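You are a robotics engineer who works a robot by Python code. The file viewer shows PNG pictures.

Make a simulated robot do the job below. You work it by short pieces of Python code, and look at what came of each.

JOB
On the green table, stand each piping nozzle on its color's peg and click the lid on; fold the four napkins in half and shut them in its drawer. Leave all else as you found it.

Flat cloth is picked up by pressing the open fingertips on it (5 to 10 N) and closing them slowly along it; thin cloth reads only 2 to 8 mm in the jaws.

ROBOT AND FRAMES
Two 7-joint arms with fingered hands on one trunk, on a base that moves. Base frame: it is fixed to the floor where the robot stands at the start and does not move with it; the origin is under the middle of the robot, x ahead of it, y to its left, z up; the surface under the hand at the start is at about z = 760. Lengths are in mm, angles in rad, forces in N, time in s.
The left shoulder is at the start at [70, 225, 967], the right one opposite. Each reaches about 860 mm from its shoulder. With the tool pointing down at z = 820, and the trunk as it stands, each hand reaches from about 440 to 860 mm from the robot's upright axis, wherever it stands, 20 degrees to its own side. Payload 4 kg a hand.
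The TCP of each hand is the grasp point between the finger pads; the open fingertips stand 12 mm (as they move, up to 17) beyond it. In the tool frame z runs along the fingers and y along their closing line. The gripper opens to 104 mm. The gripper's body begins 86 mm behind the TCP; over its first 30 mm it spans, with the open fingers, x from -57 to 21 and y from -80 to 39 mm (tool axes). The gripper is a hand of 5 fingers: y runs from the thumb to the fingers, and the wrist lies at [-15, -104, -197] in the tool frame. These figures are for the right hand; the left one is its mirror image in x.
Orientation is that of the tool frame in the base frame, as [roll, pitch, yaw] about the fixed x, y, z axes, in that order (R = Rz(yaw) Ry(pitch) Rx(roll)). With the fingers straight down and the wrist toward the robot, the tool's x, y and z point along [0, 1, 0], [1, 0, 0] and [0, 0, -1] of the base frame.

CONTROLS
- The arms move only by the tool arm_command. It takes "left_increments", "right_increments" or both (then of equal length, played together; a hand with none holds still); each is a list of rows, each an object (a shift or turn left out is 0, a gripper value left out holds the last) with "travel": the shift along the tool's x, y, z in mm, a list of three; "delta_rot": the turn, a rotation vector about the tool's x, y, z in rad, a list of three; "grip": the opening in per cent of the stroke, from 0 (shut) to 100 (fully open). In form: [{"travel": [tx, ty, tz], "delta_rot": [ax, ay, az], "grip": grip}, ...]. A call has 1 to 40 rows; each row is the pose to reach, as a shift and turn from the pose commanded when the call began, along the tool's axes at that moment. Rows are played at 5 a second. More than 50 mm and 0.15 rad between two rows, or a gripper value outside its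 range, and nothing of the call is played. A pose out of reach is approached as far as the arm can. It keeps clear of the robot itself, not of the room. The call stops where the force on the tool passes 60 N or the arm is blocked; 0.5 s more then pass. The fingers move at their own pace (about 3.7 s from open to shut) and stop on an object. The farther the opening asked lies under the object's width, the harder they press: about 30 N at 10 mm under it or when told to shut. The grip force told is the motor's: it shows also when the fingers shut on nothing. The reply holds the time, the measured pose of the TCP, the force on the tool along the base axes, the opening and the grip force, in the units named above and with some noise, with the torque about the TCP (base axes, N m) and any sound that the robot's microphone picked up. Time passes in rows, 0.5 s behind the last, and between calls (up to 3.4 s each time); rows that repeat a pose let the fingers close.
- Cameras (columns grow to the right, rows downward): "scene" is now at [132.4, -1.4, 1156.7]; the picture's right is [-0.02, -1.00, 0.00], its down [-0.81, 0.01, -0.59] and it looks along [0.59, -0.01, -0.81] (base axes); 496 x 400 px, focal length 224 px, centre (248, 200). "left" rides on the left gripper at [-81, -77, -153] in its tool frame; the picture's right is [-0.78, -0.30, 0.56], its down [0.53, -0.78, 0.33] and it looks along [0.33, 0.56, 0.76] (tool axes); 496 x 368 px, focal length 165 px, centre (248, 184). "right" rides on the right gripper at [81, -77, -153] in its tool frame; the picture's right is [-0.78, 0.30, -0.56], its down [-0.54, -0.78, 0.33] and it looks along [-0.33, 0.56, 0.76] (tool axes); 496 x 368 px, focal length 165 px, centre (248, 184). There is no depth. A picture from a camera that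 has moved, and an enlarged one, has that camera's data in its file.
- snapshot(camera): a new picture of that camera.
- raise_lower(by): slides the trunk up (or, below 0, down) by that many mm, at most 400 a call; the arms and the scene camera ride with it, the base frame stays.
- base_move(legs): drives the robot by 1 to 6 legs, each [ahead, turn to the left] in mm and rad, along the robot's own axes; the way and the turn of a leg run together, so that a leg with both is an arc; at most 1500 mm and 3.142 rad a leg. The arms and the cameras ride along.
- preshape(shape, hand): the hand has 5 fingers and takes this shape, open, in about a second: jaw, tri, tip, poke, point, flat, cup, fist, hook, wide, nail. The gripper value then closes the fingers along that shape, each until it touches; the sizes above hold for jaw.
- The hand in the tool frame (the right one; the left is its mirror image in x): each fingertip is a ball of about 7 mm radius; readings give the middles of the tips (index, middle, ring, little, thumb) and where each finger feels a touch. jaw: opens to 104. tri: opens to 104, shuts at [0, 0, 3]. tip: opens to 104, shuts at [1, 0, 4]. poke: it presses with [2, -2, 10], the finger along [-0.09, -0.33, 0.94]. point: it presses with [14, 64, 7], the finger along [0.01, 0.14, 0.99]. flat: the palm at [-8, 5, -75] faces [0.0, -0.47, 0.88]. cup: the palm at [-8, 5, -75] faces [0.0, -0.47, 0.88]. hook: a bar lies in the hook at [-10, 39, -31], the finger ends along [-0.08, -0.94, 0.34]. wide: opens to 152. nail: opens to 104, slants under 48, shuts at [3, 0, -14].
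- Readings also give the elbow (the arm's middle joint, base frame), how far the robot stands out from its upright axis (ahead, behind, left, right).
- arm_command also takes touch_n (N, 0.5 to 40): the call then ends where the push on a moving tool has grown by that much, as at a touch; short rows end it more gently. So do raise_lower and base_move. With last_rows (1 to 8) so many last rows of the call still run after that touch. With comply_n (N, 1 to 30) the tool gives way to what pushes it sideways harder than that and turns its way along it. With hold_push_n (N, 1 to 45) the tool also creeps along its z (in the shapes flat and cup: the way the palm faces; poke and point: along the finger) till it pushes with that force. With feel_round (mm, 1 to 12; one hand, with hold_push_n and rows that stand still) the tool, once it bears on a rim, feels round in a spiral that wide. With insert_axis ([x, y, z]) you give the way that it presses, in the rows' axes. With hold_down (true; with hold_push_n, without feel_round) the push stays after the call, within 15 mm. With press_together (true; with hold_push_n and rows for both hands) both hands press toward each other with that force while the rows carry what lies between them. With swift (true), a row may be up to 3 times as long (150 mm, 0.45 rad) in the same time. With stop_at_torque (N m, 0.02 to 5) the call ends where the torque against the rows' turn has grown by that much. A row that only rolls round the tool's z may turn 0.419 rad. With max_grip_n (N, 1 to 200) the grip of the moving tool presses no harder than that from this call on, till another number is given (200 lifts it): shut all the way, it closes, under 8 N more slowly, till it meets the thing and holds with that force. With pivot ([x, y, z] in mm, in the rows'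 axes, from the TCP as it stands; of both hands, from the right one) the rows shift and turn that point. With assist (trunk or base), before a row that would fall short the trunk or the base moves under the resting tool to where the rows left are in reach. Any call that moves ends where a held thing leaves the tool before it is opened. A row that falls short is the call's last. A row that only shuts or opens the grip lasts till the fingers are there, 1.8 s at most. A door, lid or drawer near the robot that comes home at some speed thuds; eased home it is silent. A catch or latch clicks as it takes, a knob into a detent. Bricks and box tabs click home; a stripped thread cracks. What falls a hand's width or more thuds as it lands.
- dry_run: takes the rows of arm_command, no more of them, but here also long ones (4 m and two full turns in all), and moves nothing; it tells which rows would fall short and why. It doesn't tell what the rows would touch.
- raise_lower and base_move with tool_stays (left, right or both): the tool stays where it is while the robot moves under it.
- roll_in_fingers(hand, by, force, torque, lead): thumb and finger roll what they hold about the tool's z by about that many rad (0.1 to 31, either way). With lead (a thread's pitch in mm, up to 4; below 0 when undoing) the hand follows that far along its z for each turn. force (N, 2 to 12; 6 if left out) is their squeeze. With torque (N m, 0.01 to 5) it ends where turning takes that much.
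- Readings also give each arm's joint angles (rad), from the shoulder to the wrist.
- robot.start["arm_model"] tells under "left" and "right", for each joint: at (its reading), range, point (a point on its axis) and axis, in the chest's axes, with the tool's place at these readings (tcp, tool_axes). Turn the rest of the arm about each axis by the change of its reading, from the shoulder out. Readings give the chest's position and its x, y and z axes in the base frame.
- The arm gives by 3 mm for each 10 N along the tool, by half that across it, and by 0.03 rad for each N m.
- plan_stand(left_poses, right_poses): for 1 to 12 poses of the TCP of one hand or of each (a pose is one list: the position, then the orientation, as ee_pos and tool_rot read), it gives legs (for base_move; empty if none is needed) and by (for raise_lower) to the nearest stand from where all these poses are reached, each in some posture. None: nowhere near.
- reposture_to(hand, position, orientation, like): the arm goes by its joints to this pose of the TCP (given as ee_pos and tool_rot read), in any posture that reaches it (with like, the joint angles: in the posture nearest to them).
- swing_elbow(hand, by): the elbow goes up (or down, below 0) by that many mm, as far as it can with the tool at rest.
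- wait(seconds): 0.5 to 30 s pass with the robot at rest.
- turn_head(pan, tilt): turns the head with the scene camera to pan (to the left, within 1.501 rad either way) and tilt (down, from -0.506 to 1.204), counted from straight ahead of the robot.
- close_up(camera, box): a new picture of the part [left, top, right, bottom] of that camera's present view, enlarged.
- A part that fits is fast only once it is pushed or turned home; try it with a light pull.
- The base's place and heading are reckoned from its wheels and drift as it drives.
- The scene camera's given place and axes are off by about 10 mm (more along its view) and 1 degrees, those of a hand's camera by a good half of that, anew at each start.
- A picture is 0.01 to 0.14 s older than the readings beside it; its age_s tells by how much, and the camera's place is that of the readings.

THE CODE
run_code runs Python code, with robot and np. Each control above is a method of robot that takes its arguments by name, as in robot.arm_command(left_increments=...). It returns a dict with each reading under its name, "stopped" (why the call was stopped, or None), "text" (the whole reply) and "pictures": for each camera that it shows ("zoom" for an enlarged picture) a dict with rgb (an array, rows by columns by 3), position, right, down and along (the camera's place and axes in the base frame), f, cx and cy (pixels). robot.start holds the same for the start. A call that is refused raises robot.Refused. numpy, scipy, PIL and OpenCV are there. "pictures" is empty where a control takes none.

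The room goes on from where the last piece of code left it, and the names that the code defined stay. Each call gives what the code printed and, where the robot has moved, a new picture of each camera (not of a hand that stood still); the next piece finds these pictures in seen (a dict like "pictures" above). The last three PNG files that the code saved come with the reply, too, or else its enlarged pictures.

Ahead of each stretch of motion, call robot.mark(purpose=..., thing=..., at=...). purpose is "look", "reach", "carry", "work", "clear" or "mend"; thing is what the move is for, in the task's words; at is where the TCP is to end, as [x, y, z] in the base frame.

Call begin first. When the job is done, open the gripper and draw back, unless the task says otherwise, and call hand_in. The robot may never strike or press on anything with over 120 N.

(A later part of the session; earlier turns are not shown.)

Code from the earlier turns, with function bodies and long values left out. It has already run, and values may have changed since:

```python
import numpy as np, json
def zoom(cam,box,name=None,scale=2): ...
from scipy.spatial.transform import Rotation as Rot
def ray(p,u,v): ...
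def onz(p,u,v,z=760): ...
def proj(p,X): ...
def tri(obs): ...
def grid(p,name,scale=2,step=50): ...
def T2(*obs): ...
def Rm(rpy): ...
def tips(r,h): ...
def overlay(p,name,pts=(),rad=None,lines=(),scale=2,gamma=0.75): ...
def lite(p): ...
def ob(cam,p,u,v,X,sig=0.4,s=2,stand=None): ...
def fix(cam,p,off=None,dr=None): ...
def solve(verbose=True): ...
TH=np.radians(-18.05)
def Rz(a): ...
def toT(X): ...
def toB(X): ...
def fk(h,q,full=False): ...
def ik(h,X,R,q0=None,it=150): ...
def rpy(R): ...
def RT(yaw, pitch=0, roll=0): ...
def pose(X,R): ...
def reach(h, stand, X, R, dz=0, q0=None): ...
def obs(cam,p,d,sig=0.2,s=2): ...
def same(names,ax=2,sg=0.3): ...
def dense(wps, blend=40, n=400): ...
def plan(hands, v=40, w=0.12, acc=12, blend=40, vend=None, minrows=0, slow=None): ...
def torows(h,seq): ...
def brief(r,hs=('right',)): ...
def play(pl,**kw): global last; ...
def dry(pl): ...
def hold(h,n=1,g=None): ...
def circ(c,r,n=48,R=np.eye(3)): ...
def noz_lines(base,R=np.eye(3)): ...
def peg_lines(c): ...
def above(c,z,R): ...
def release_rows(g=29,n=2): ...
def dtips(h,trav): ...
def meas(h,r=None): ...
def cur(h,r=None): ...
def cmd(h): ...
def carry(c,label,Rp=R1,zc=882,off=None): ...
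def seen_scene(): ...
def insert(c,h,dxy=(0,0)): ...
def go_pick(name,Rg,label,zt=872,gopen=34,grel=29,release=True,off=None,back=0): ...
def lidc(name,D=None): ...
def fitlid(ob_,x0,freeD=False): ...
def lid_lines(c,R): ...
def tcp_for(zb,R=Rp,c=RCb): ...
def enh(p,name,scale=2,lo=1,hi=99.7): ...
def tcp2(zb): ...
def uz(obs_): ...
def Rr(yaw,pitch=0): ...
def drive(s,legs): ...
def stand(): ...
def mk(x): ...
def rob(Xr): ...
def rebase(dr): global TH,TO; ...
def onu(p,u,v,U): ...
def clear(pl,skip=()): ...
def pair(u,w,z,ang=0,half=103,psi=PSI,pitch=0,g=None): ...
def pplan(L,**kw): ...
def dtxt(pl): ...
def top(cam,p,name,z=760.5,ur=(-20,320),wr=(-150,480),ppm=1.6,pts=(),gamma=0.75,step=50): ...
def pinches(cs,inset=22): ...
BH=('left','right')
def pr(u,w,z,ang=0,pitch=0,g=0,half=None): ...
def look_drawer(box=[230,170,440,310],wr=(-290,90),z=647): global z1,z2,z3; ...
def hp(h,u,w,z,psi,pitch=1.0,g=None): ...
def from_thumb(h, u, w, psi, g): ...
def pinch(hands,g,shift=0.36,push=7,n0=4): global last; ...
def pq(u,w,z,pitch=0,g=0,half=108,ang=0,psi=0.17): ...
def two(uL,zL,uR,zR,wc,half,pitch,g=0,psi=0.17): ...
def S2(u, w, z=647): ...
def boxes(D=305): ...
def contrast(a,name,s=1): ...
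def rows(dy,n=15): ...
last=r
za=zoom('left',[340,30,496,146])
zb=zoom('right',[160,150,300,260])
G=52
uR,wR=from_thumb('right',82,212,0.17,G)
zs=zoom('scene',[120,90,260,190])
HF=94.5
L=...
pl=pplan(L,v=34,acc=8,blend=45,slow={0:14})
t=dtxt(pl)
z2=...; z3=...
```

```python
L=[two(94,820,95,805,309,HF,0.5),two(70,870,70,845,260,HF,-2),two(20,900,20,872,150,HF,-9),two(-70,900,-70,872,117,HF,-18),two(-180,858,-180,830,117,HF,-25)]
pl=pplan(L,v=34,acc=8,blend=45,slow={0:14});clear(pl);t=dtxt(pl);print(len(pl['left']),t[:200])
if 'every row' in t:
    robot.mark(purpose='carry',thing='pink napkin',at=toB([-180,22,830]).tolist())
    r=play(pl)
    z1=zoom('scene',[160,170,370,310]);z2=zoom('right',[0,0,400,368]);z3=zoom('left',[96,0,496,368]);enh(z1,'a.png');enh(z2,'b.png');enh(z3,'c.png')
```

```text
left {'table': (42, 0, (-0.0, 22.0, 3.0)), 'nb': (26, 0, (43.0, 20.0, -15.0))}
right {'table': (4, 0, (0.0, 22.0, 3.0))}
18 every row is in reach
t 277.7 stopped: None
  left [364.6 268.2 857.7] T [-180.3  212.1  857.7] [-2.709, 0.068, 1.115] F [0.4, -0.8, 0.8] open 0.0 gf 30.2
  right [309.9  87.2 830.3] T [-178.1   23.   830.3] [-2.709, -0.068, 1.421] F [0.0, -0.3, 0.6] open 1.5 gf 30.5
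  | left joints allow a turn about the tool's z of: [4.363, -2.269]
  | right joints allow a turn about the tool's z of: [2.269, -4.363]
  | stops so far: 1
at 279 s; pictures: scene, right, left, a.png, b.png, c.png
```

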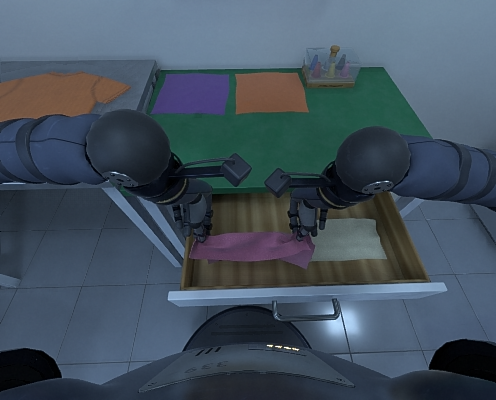

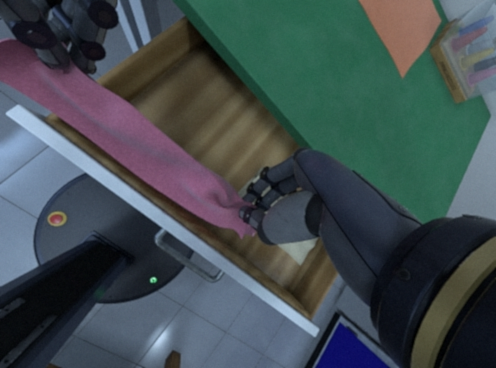

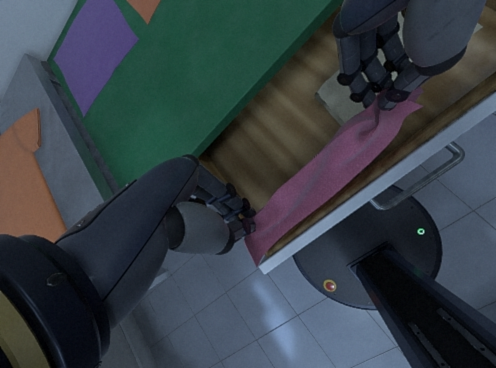

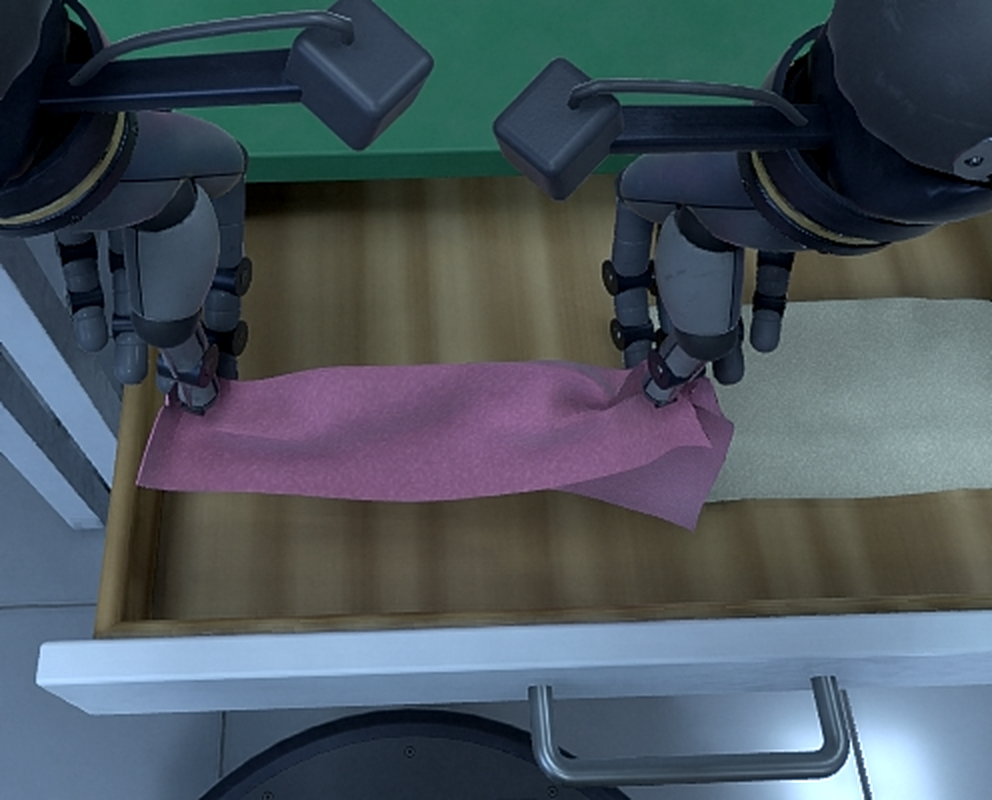

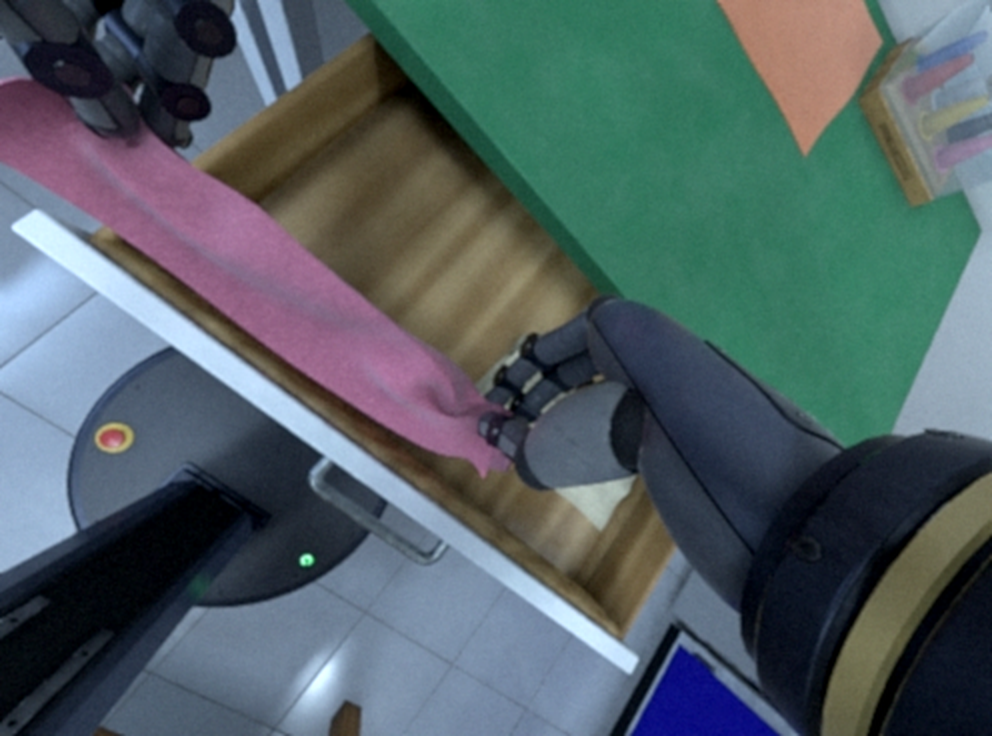

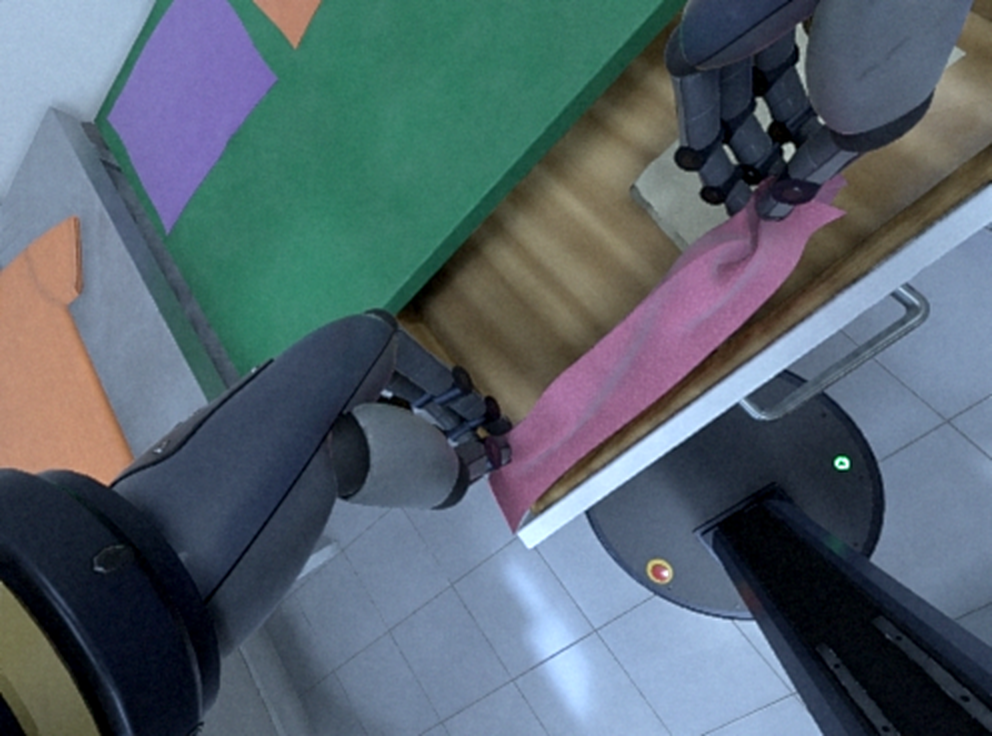

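```python
L=[two(-176,828,-176,800,118,HF,-21),two(-125,780,-125,752,118,HF,-8),two(-64,718,-64,690,118,HF,5)]
pl=pplan(L,v=18,acc=6,blend=20);clear(pl);t=dtxt(pl);print(len(pl['left']),t[:200])
if 'every row' in t:
    robot.mark(purpose='work',thing='pink napkin',at=toB([-64,23,690]).tolist())
    r=play(pl)
    look_drawer(box=[160,170,370,310],wr=(-70,290))
```

```text
left {'table': (7, 12, (10.0, 43.0, -32.0)), 'wallL': (22, 12, (43.0, 20.0, -15.0))}
right {'table': (8, 12, (-10.0, 43.0, -32.0))}
13 every row is in reach
t 286.6 stopped: None
  left [475.8 233.6 717.5] T [-63.9 212.4 717.5] [3.056, -0.016, 1.094] F [-0.8, -1.4, -0.6] open 0.0 gf 30.0
  right [419.1  53.4 689.8] T [-63.8  23.5 689.8] [3.056, 0.014, 1.433] F [-1.1, -0.4, 1.4] open 1.5 gf 30.7
  | left joints allow a turn about the tool's z of: [1.222, -1.396]
  | right joints allow a turn about the tool's z of: [0.873, -1.222]
  | stops so far: 1
at 287 s; pictures: scene, right, left, a.png, b.png, c.png
```

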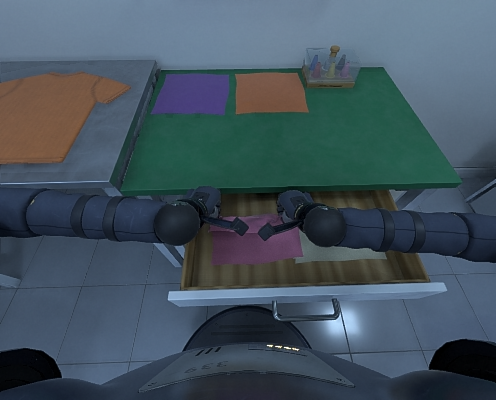

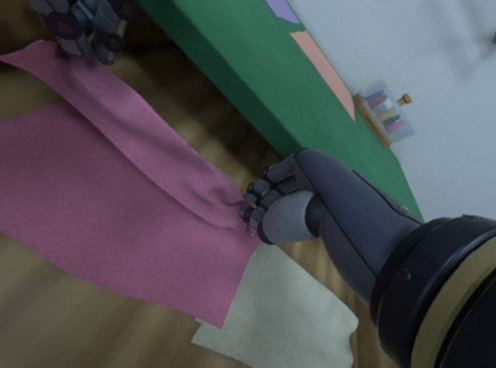

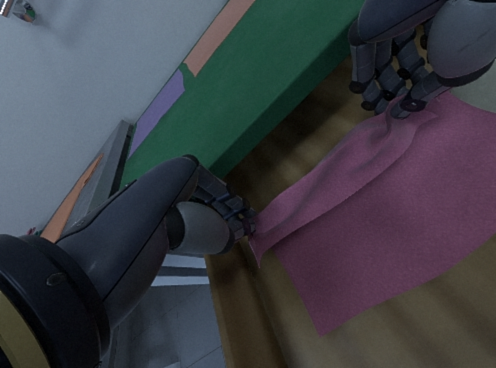

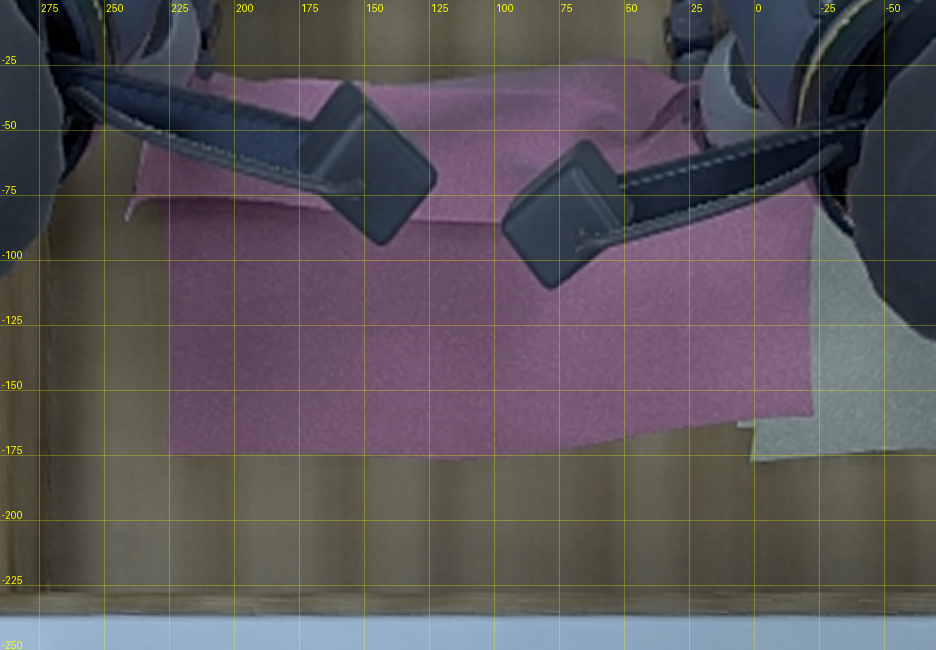

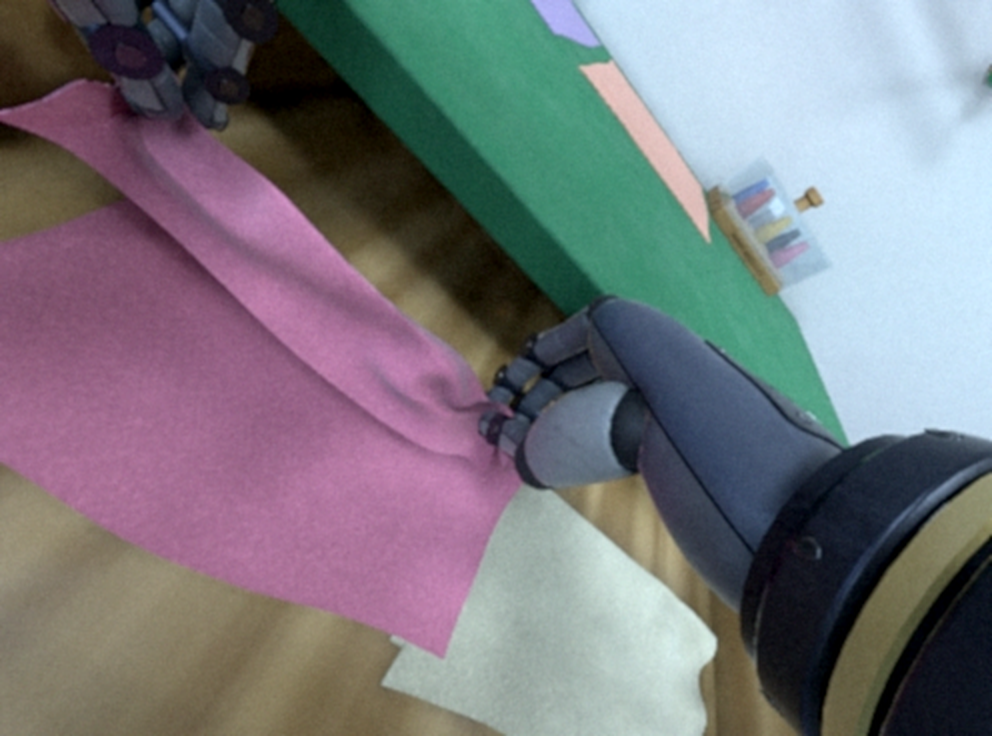

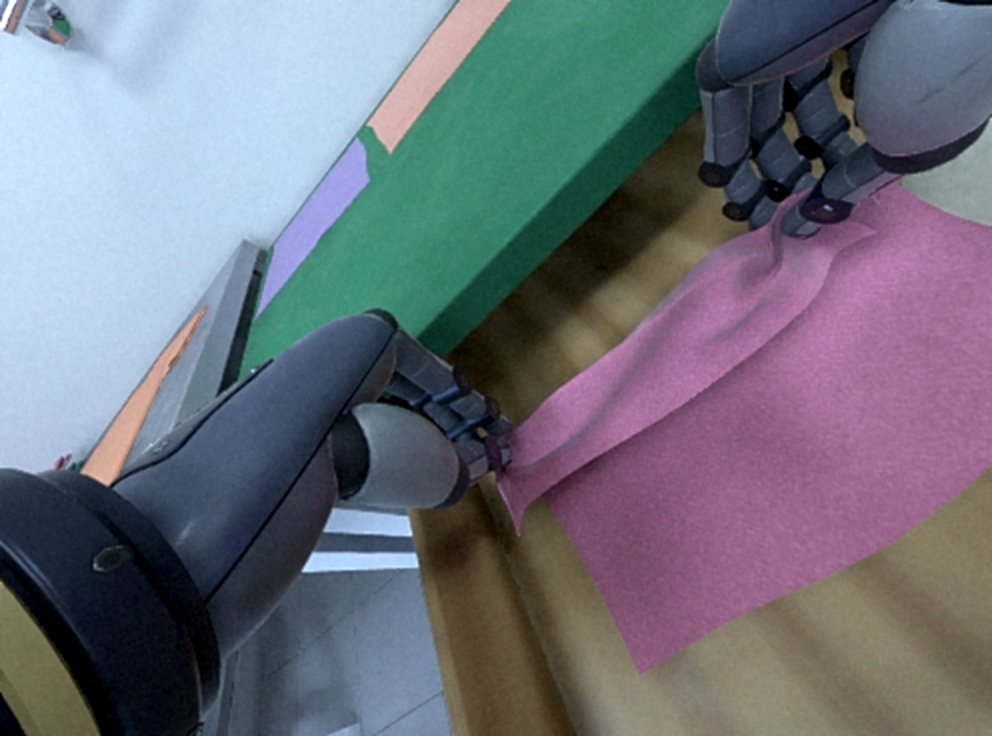

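```python
L=[two(-92,704,-72,684,112,HF,0),two(-106,684,-76,676,108,HF,-4),two(-91,667,-69,668,107,HF,-5)]
pl=pplan(L,v=12,acc=5,blend=12);clear(pl);t=dtxt(pl);print(len(pl['left']),t[:200])
if 'every row' in t:
    robot.mark(purpose='work',thing='pink napkin',at=toB([-69,12,664]).tolist())
    r=play(pl)
    for h in BH: print(h,r[h+'_fingertips'])
    look_drawer(box=[160,170,370,310],wr=(-70,290))
```

```text
left {'table': (11, 0, (10.0, 43.0, -32.0)), 'wallL': (19, 2, (43.0, 20.0, -15.0))}
right {'table': (9, 0, (-10.0, 43.0, -32.0))}
8 every row is in reach
t 289.3 stopped: None
  left [446.7 231.3 667.2] T [-90.9 201.5 667.2] [-3.06, 0.01, 1.093] F [-0.3, -0.6, 0.3] open 0.0 gf 30.3
  right [410.9  45.3 668.1] T [-69.2  13.3 668.1] [-3.059, -0.017, 1.433] F [-1.8, 1.2, 1.5] open 1.5 gf 30.1
  | left joints allow a turn about the tool's z of: [1.047, -1.571]
  | right joints allow a turn about the tool's z of: [1.745, -4.014]
  | stops so far: 1
left [[-6.9, 4.2, 3.2], [10.5, -1.9, 3.7], [26.2, -1.1, -0.2], [41.8, 1.8, -12.1], [-2.2, -7.3, 3.5]]
right [[6.7, 12.2, 3.3], [-10.2, 0.8, 4.4], [-28.0, 1.1, -0.3], [-43.1, 2.7, -11.8], [4.5, -2.5, -0.4]]
at 290 s; pictures: scene, right, left, a.png, b.png, c.png
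```

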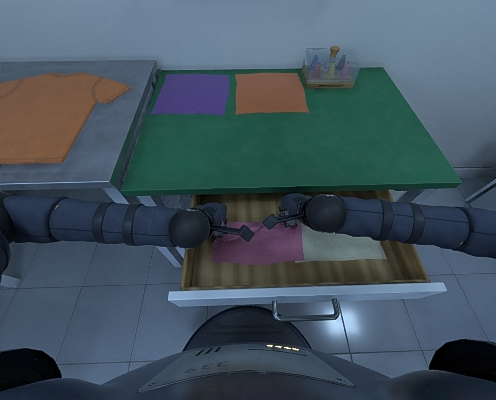

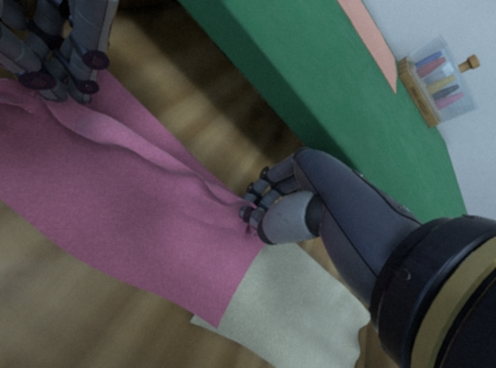

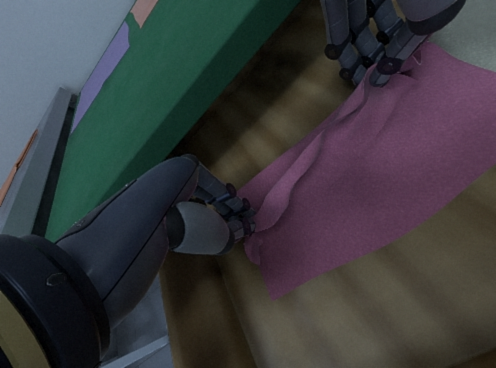

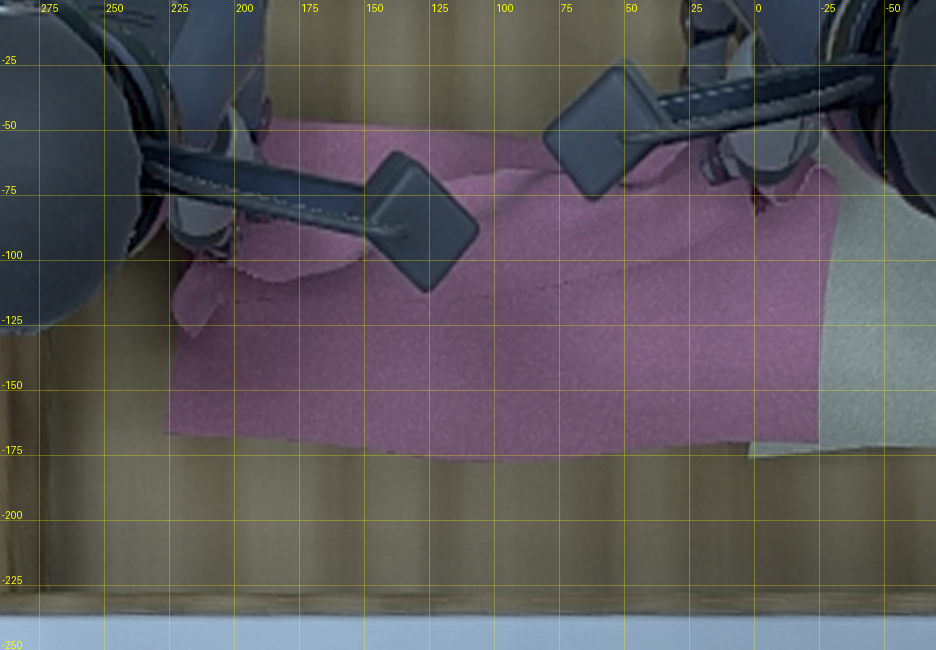

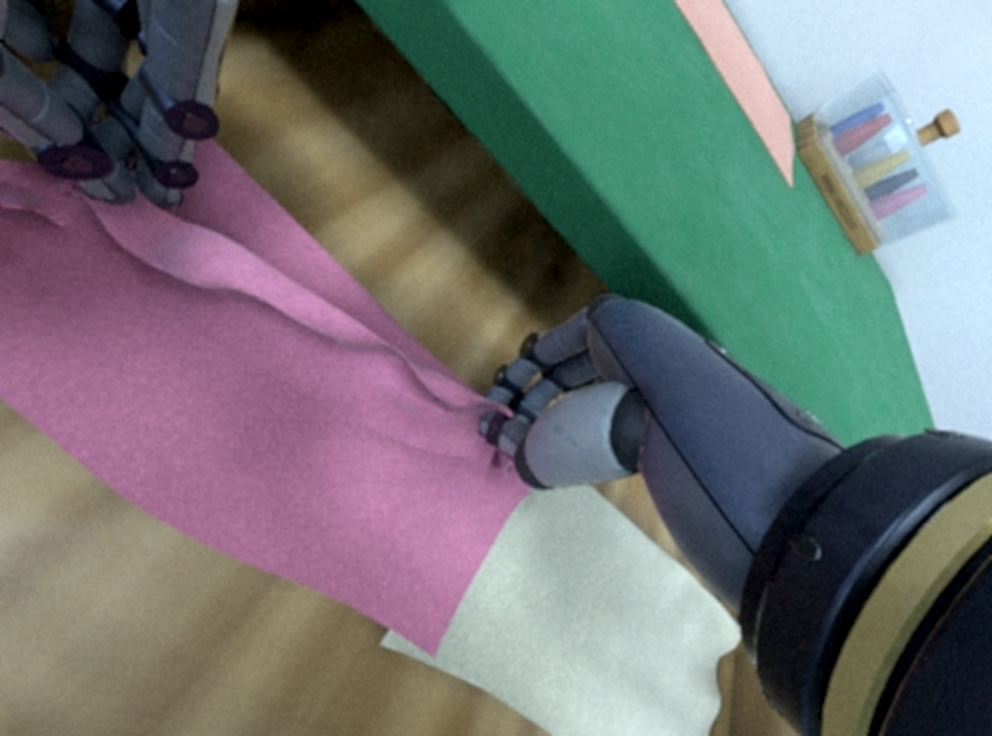

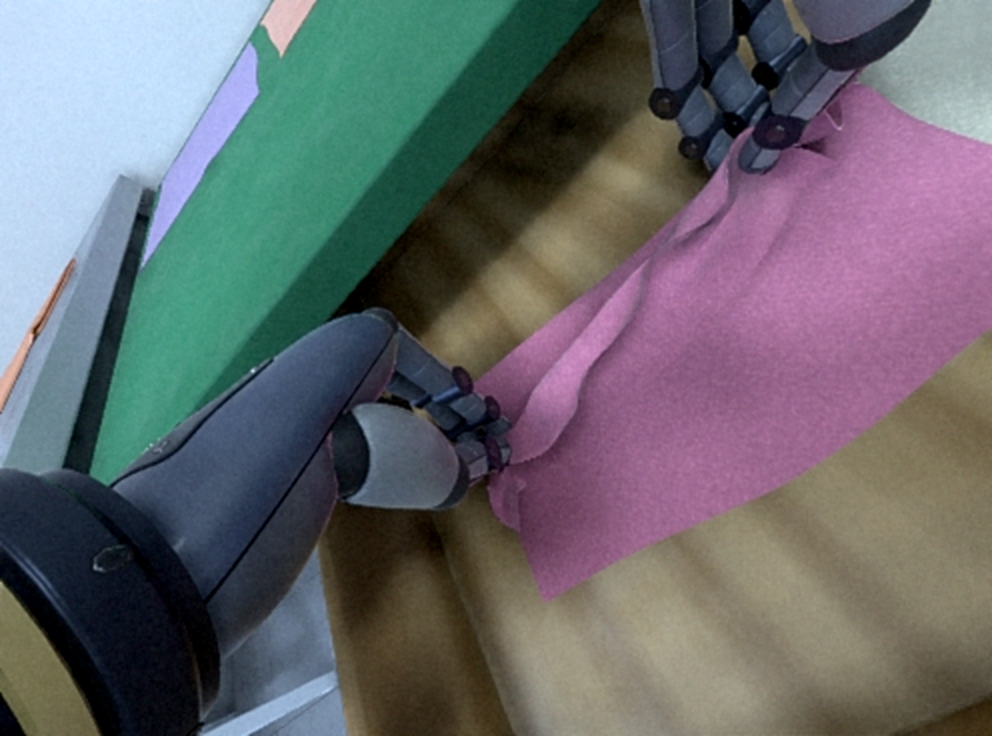

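```python
def spread(trav,push=4,dp=3.5,n0=3,step=4.2,dx={'left':0,'right':0}):
    global last
    n=int(np.ceil(max(trav.values())/step));out={}
    for h,s in trav.items():
        p0,R0=cur(h);seq=[(p0,R0,None)]*n0
        d=-R0[:,1].copy();d[2]=0;d/=np.linalg.norm(d);ax=Rz(TH)@np.array([0,-1.,0])
        for i in range(n+2):
            k=min((i+1)*step,s)
            seq.append((p0+d*k/2-ax*dx[h]*k/s,Rot.from_rotvec(ax*np.radians(dp)*min(1,k/50)).as_matrix()@R0,max(8,k/1.04)))
        out[h]=seq
    clear(out)
    return play(out,hold_push_n=push)
robot.mark(purpose='work',thing='pink napkin',at=toB([-112,6,663]).tolist())
r=spread({'left':54,'right':88})
for h in BH: print(h,r[h+'_fingertips'])
look_drawer(box=[160,170,370,310],wr=(-70,290))
```

```text
left {'wallL': (18, 15, (45.0, 35.0, -40.0)), 'table': (31, 0, (20.0, 31.0, -78.0))}
right {'table': (10, 2, (-20.0, 31.0, -78.0))}
t 297.4 stopped: None
  left [422.5 244.1 663.6] T [-117.9  206.5  663.6] [-3.121, 0.004, 1.094] F [0.0, 0.3, 4.0] open 53.4 gf 0.1
  right [366.6  50.9 666.6] T [-113.2    5.4  666.6] [-3.114, -0.009, 1.433] F [2.1, -0.9, 0.0] open 87.3 gf 0.0
  | left_mean force: [-0.45, 0.6, 4.52]
  | right_mean force: [2.28, -1.06, 0.35]
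  | left joints allow a turn about the tool's z of: [1.222, -0.698]
  | right joints allow a turn about the tool's z of: [1.396, -4.538]
  | stops so far: 1
left [[-5.4, 33.7, 3.5], [10.6, 34.1, 3.7], [28.1, 34.7, -0.1], [43.2, 37.1, -12.0], [-0.6, -35.0, 3.1]]
right [[5.8, 52.2, 4.9], [-11.3, 51.1, 4.1], [-28.2, 50.4, 0.2], [-42.9, 50.5, -16.0], [-0.5, -51.5, 3.0]]
at 297 s; pictures: scene, right, left, a.png, b.png, c.png
```

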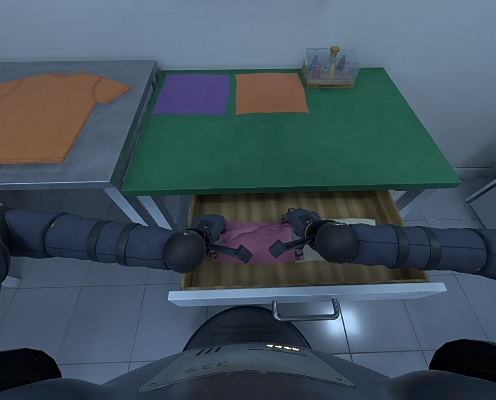

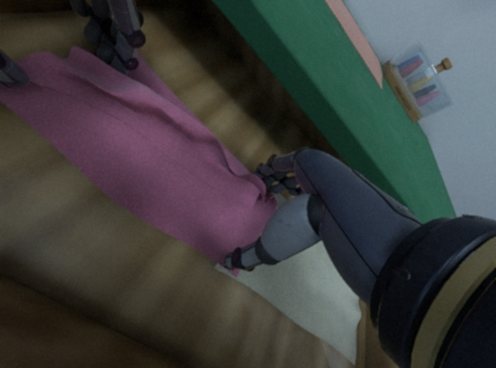

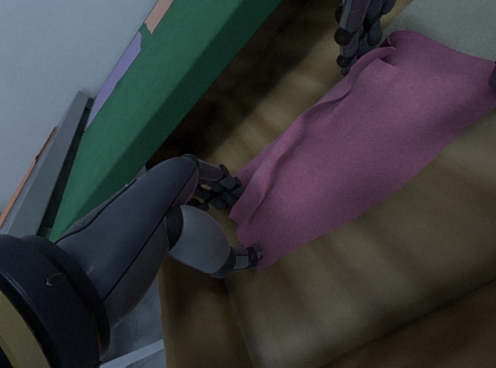

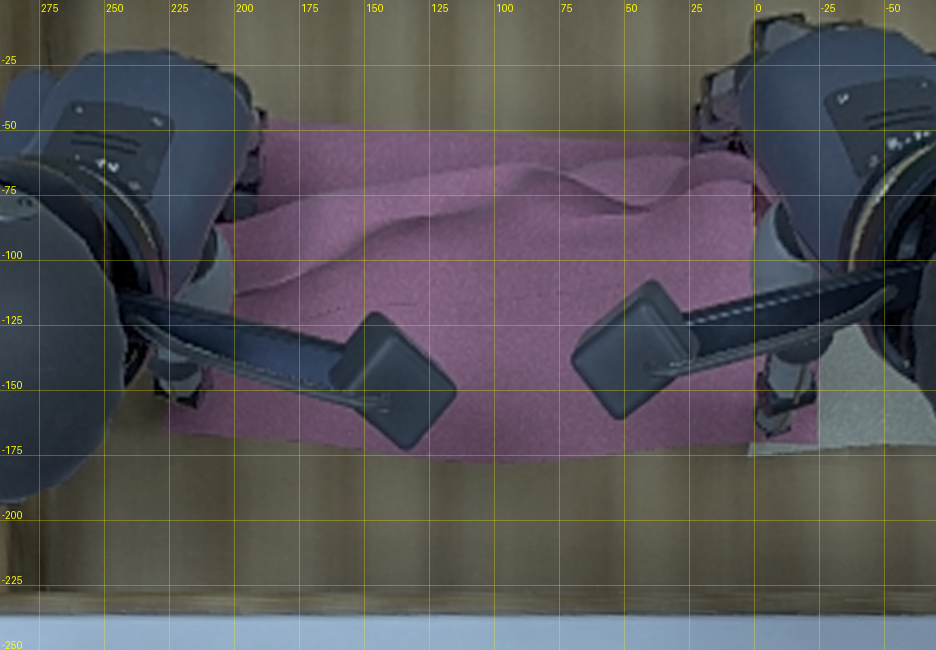

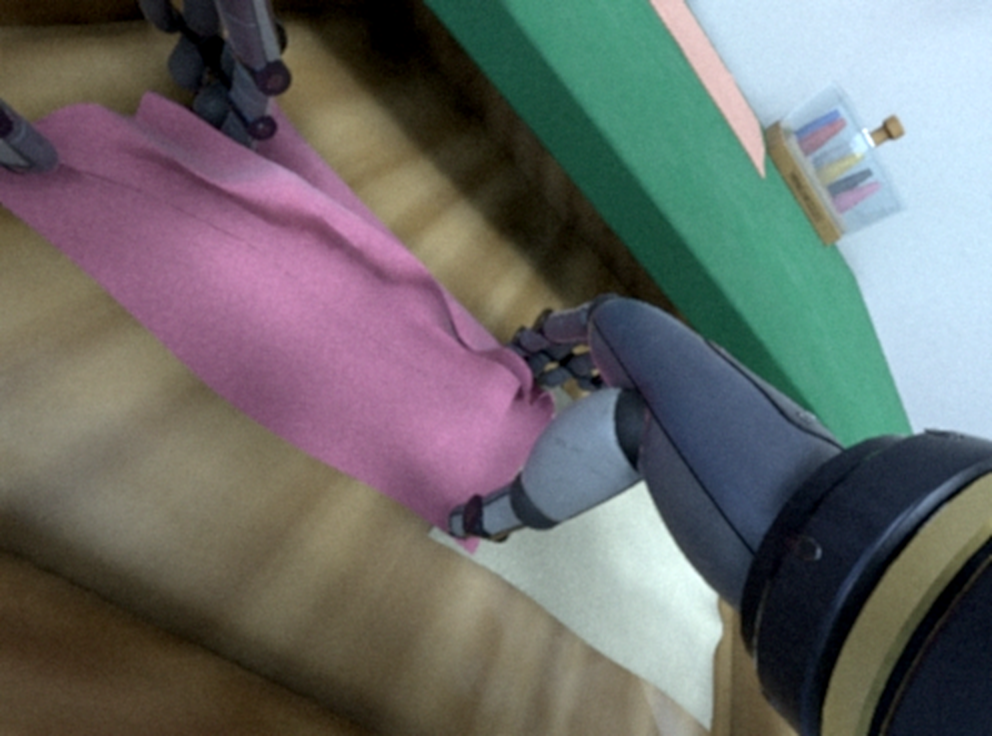

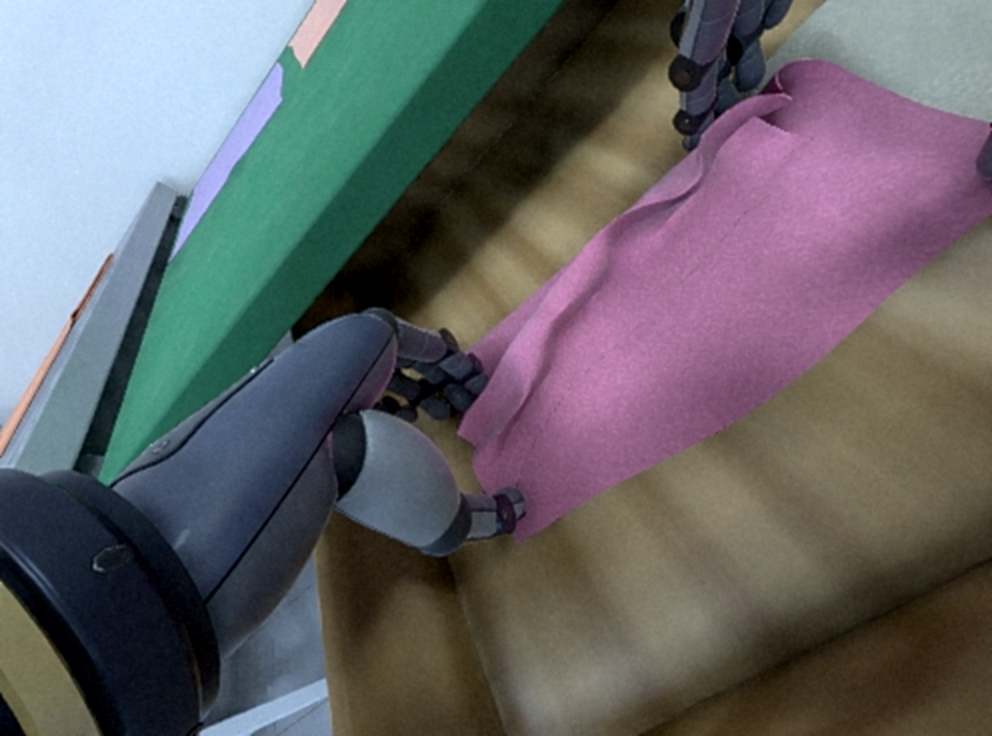

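```python
za=zoom('left',[300,10,470,136]);enh(za,'a.png')
zb=zoom('right',[130,110,310,290]);enh(zb,'b.png')
zc=zoom('right',[0,10,190,150]);enh(zc,'c.png')
```

```text
at 297 s; pictures: a.png, b.png, c.png
```

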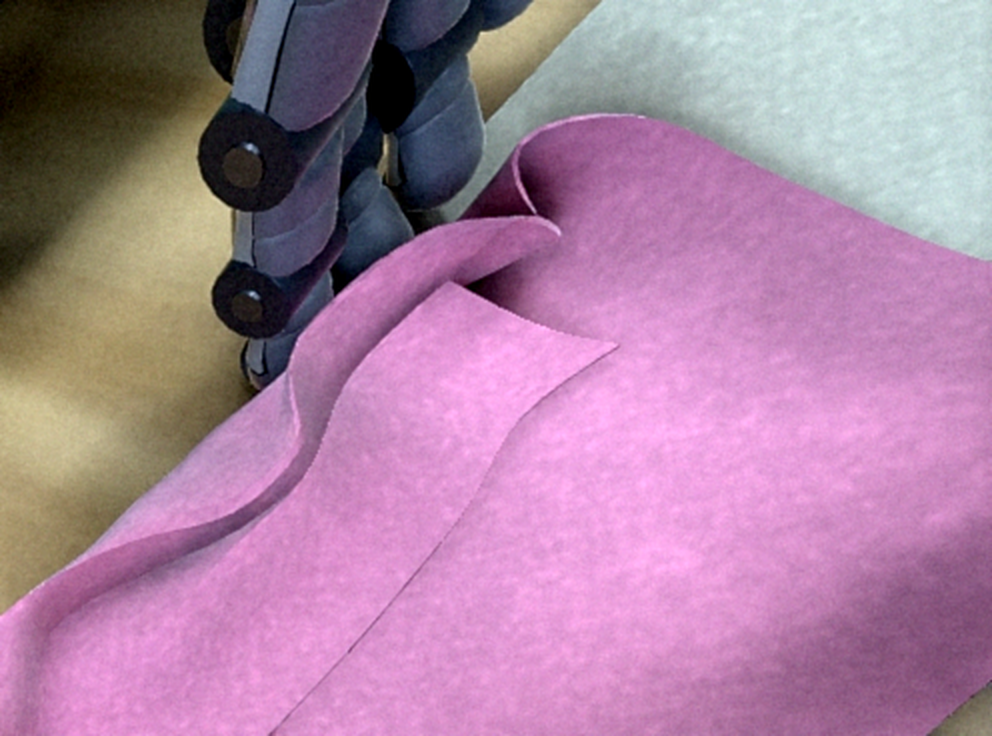

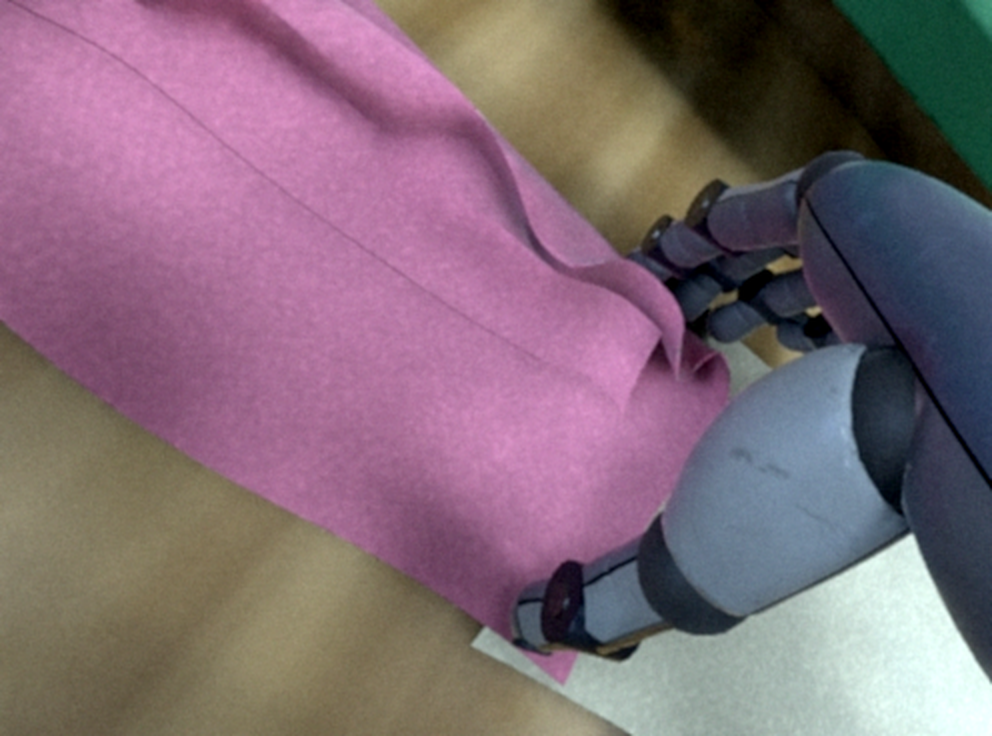

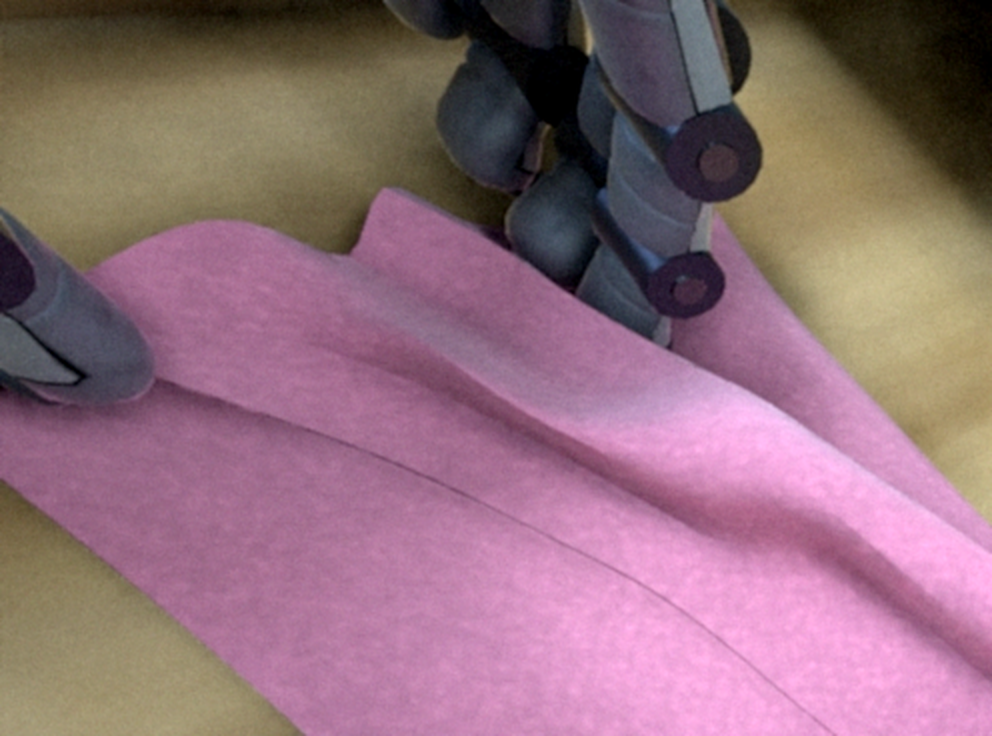

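```python
A=fix('left',za);B=fix('right',zb);C=fix('right',zc)
X,e=T2((A,617,345),(B,625,412));print('top right corner',toT(X),e)
X,e=T2((A,452,283),(B,660,332));print('1st ridge',toT(X),e)
X,e=T2((A,560,232),(B,680,378));print('2nd ridge',toT(X),e)
for P_,pts in ((A,[(520,420),(445,540),(350,650),(275,730)]),(B,[(540,360),(400,270),(280,185),(130,68),(10,0)]),(C,[(160,380),(300,425),(480,503),(660,600),(830,730)])):
    print([np.round(toT(onz(P_,u/2,v/2,651))[:2]).tolist() for u,v in pts])
zd=zoom('left',[200,180,320,290]);enh(zd,'b.png')
kw=dict(z=651,ur=(-200,-20),wr=(-50,260),ppm=3.1,step=25)
z2=zoom('right',[0,0,300,300]);z3=zoom('left',[196,0,496,300])
_=top('right',z2,'a.png',**kw);_=top('left',z3,'c.png',**kw)
```

```text
top right corner [-100.    -3.6  650.8] [0.3, 0.3]
1st ridge [-78.4   4.8 664.1] [0.2, 0.2]
2nd ridge [-82.7 -10.6 659.8] [0.4, 0.4]
[[-98.0, 12.0], [-106.0, 33.0], [-110.0, 55.0], [-113.0, 72.0]]
[[-106.0, 28.0], [-113.0, 74.0], [-117.0, 110.0], [-119.0, 151.0], [-125.0, 175.0]]
[[-145.0, 215.0], [-137.0, 202.0], [-128.0, 182.0], [-120.0, 154.0], [-118.0, 119.0]]
at 297 s; pictures: b.png, a.png, c.png
```

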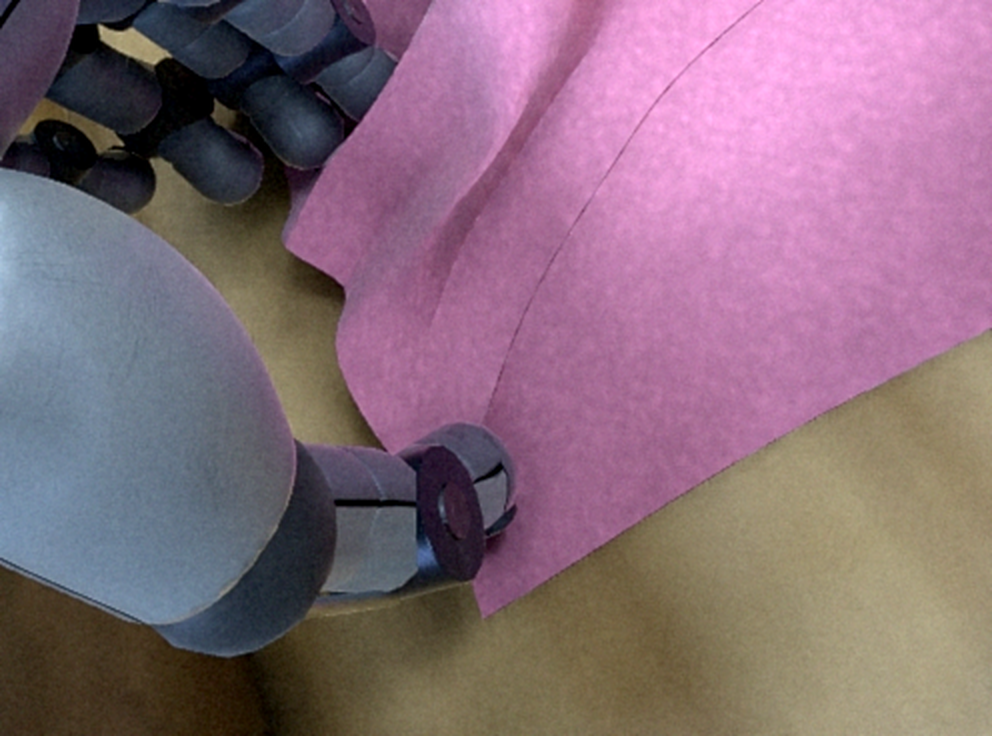

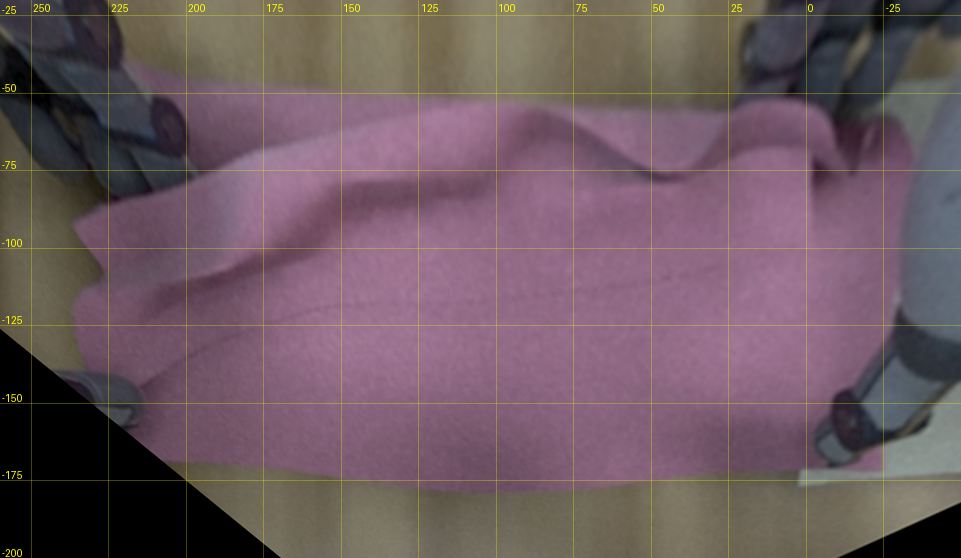

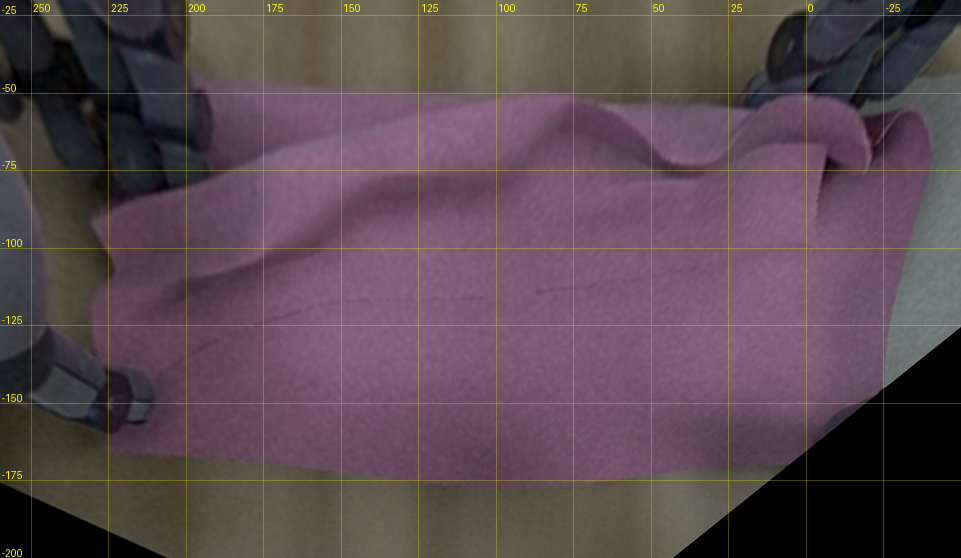

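```python
PS=0.22
uL,wL=from_thumb('left',-125,203,PS,30);uR,wR=from_thumb('right',-91,22,PS,35);print(uL,wL,uR,wR)
pl=plan({'left':[hp('left',-117,205,678,0.18,-2,30),hp('left',uL,wL,679,PS,-3,30),hp('left',uL,wL,668,PS,-3,30)],
 'right':[hp('right',-108,8,684,0.18,-2,35),hp('right',uR-2,wR,686,PS,-3,35),hp('right',uR,wR,669,PS,-3,35)]},v=9,acc=5,blend=8,minrows=12)
clear(pl);t=dtxt(pl);print(len(pl['left']),t[:200])
if 'every row' in t:
    robot.mark(purpose='mend',thing='pink napkin',at=toB([uR,wR,664]).tolist())
    r=play(pl)
    for h in BH:
        p,R=cur(h);print(h,np.round([toT(p+R@np.array(t)) for t in last[h+'_fingertips']]).tolist())
    za=zoom('left',[300,10,496,156]);enh(za,'a.png');zc=zoom('right',[0,10,196,156]);enh(zc,'c.png')
```

```text
-101.9688201957977 197.84978089529147 -65.43148682753814 27.717616124718777
left {'wallL': (19, 0, (45.0, 35.0, -40.0)), 'table': (44, 9, (20.0, 31.0, -78.0))}
right {'table': (8, 11, (-20.0, 31.0, -78.0))}
12 every row is in reach
t 298.7 stopped: stopped in row 5 (left hand): the held thing left the tool; the commanded pose is now the measured one
  left [426.9 239.4 677.6] T [-112.3  203.3  677.6] [-3.103, 0.003, 1.077] F [0.1, -0.2, -0.2] open 28.2 gf 0.0
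  right [384.1  54.1 684.7] T [-97.4  13.7 684.7] [-3.103, 0.0, 1.459] F [-0.8, -0.4, 0.0] open 37.5 gf 0.1
  | left joints allow a turn about the tool's z of: [1.222, -1.396]
  | right joints allow a turn about the tool's z of: [1.571, -4.363]
  | stops so far: 1
  | stopped in row 5 (left hand): the held thing left the tool; the commanded pose is now the measured one
left [[-92.0, 193.0, 673.0], [-88.0, 210.0, 673.0], [-84.0, 227.0, 677.0], [-80.0, 240.0, 689.0], [-134.0, 207.0, 676.0]]
right [[-74.0, 24.0, 681.0], [-71.0, 8.0, 680.0], [-70.0, -10.0, 684.0], [-63.0, -23.0, 696.0], [-123.0, 8.0, 683.0]]
at 299 s; pictures: scene, right, left, a.png, c.png
```

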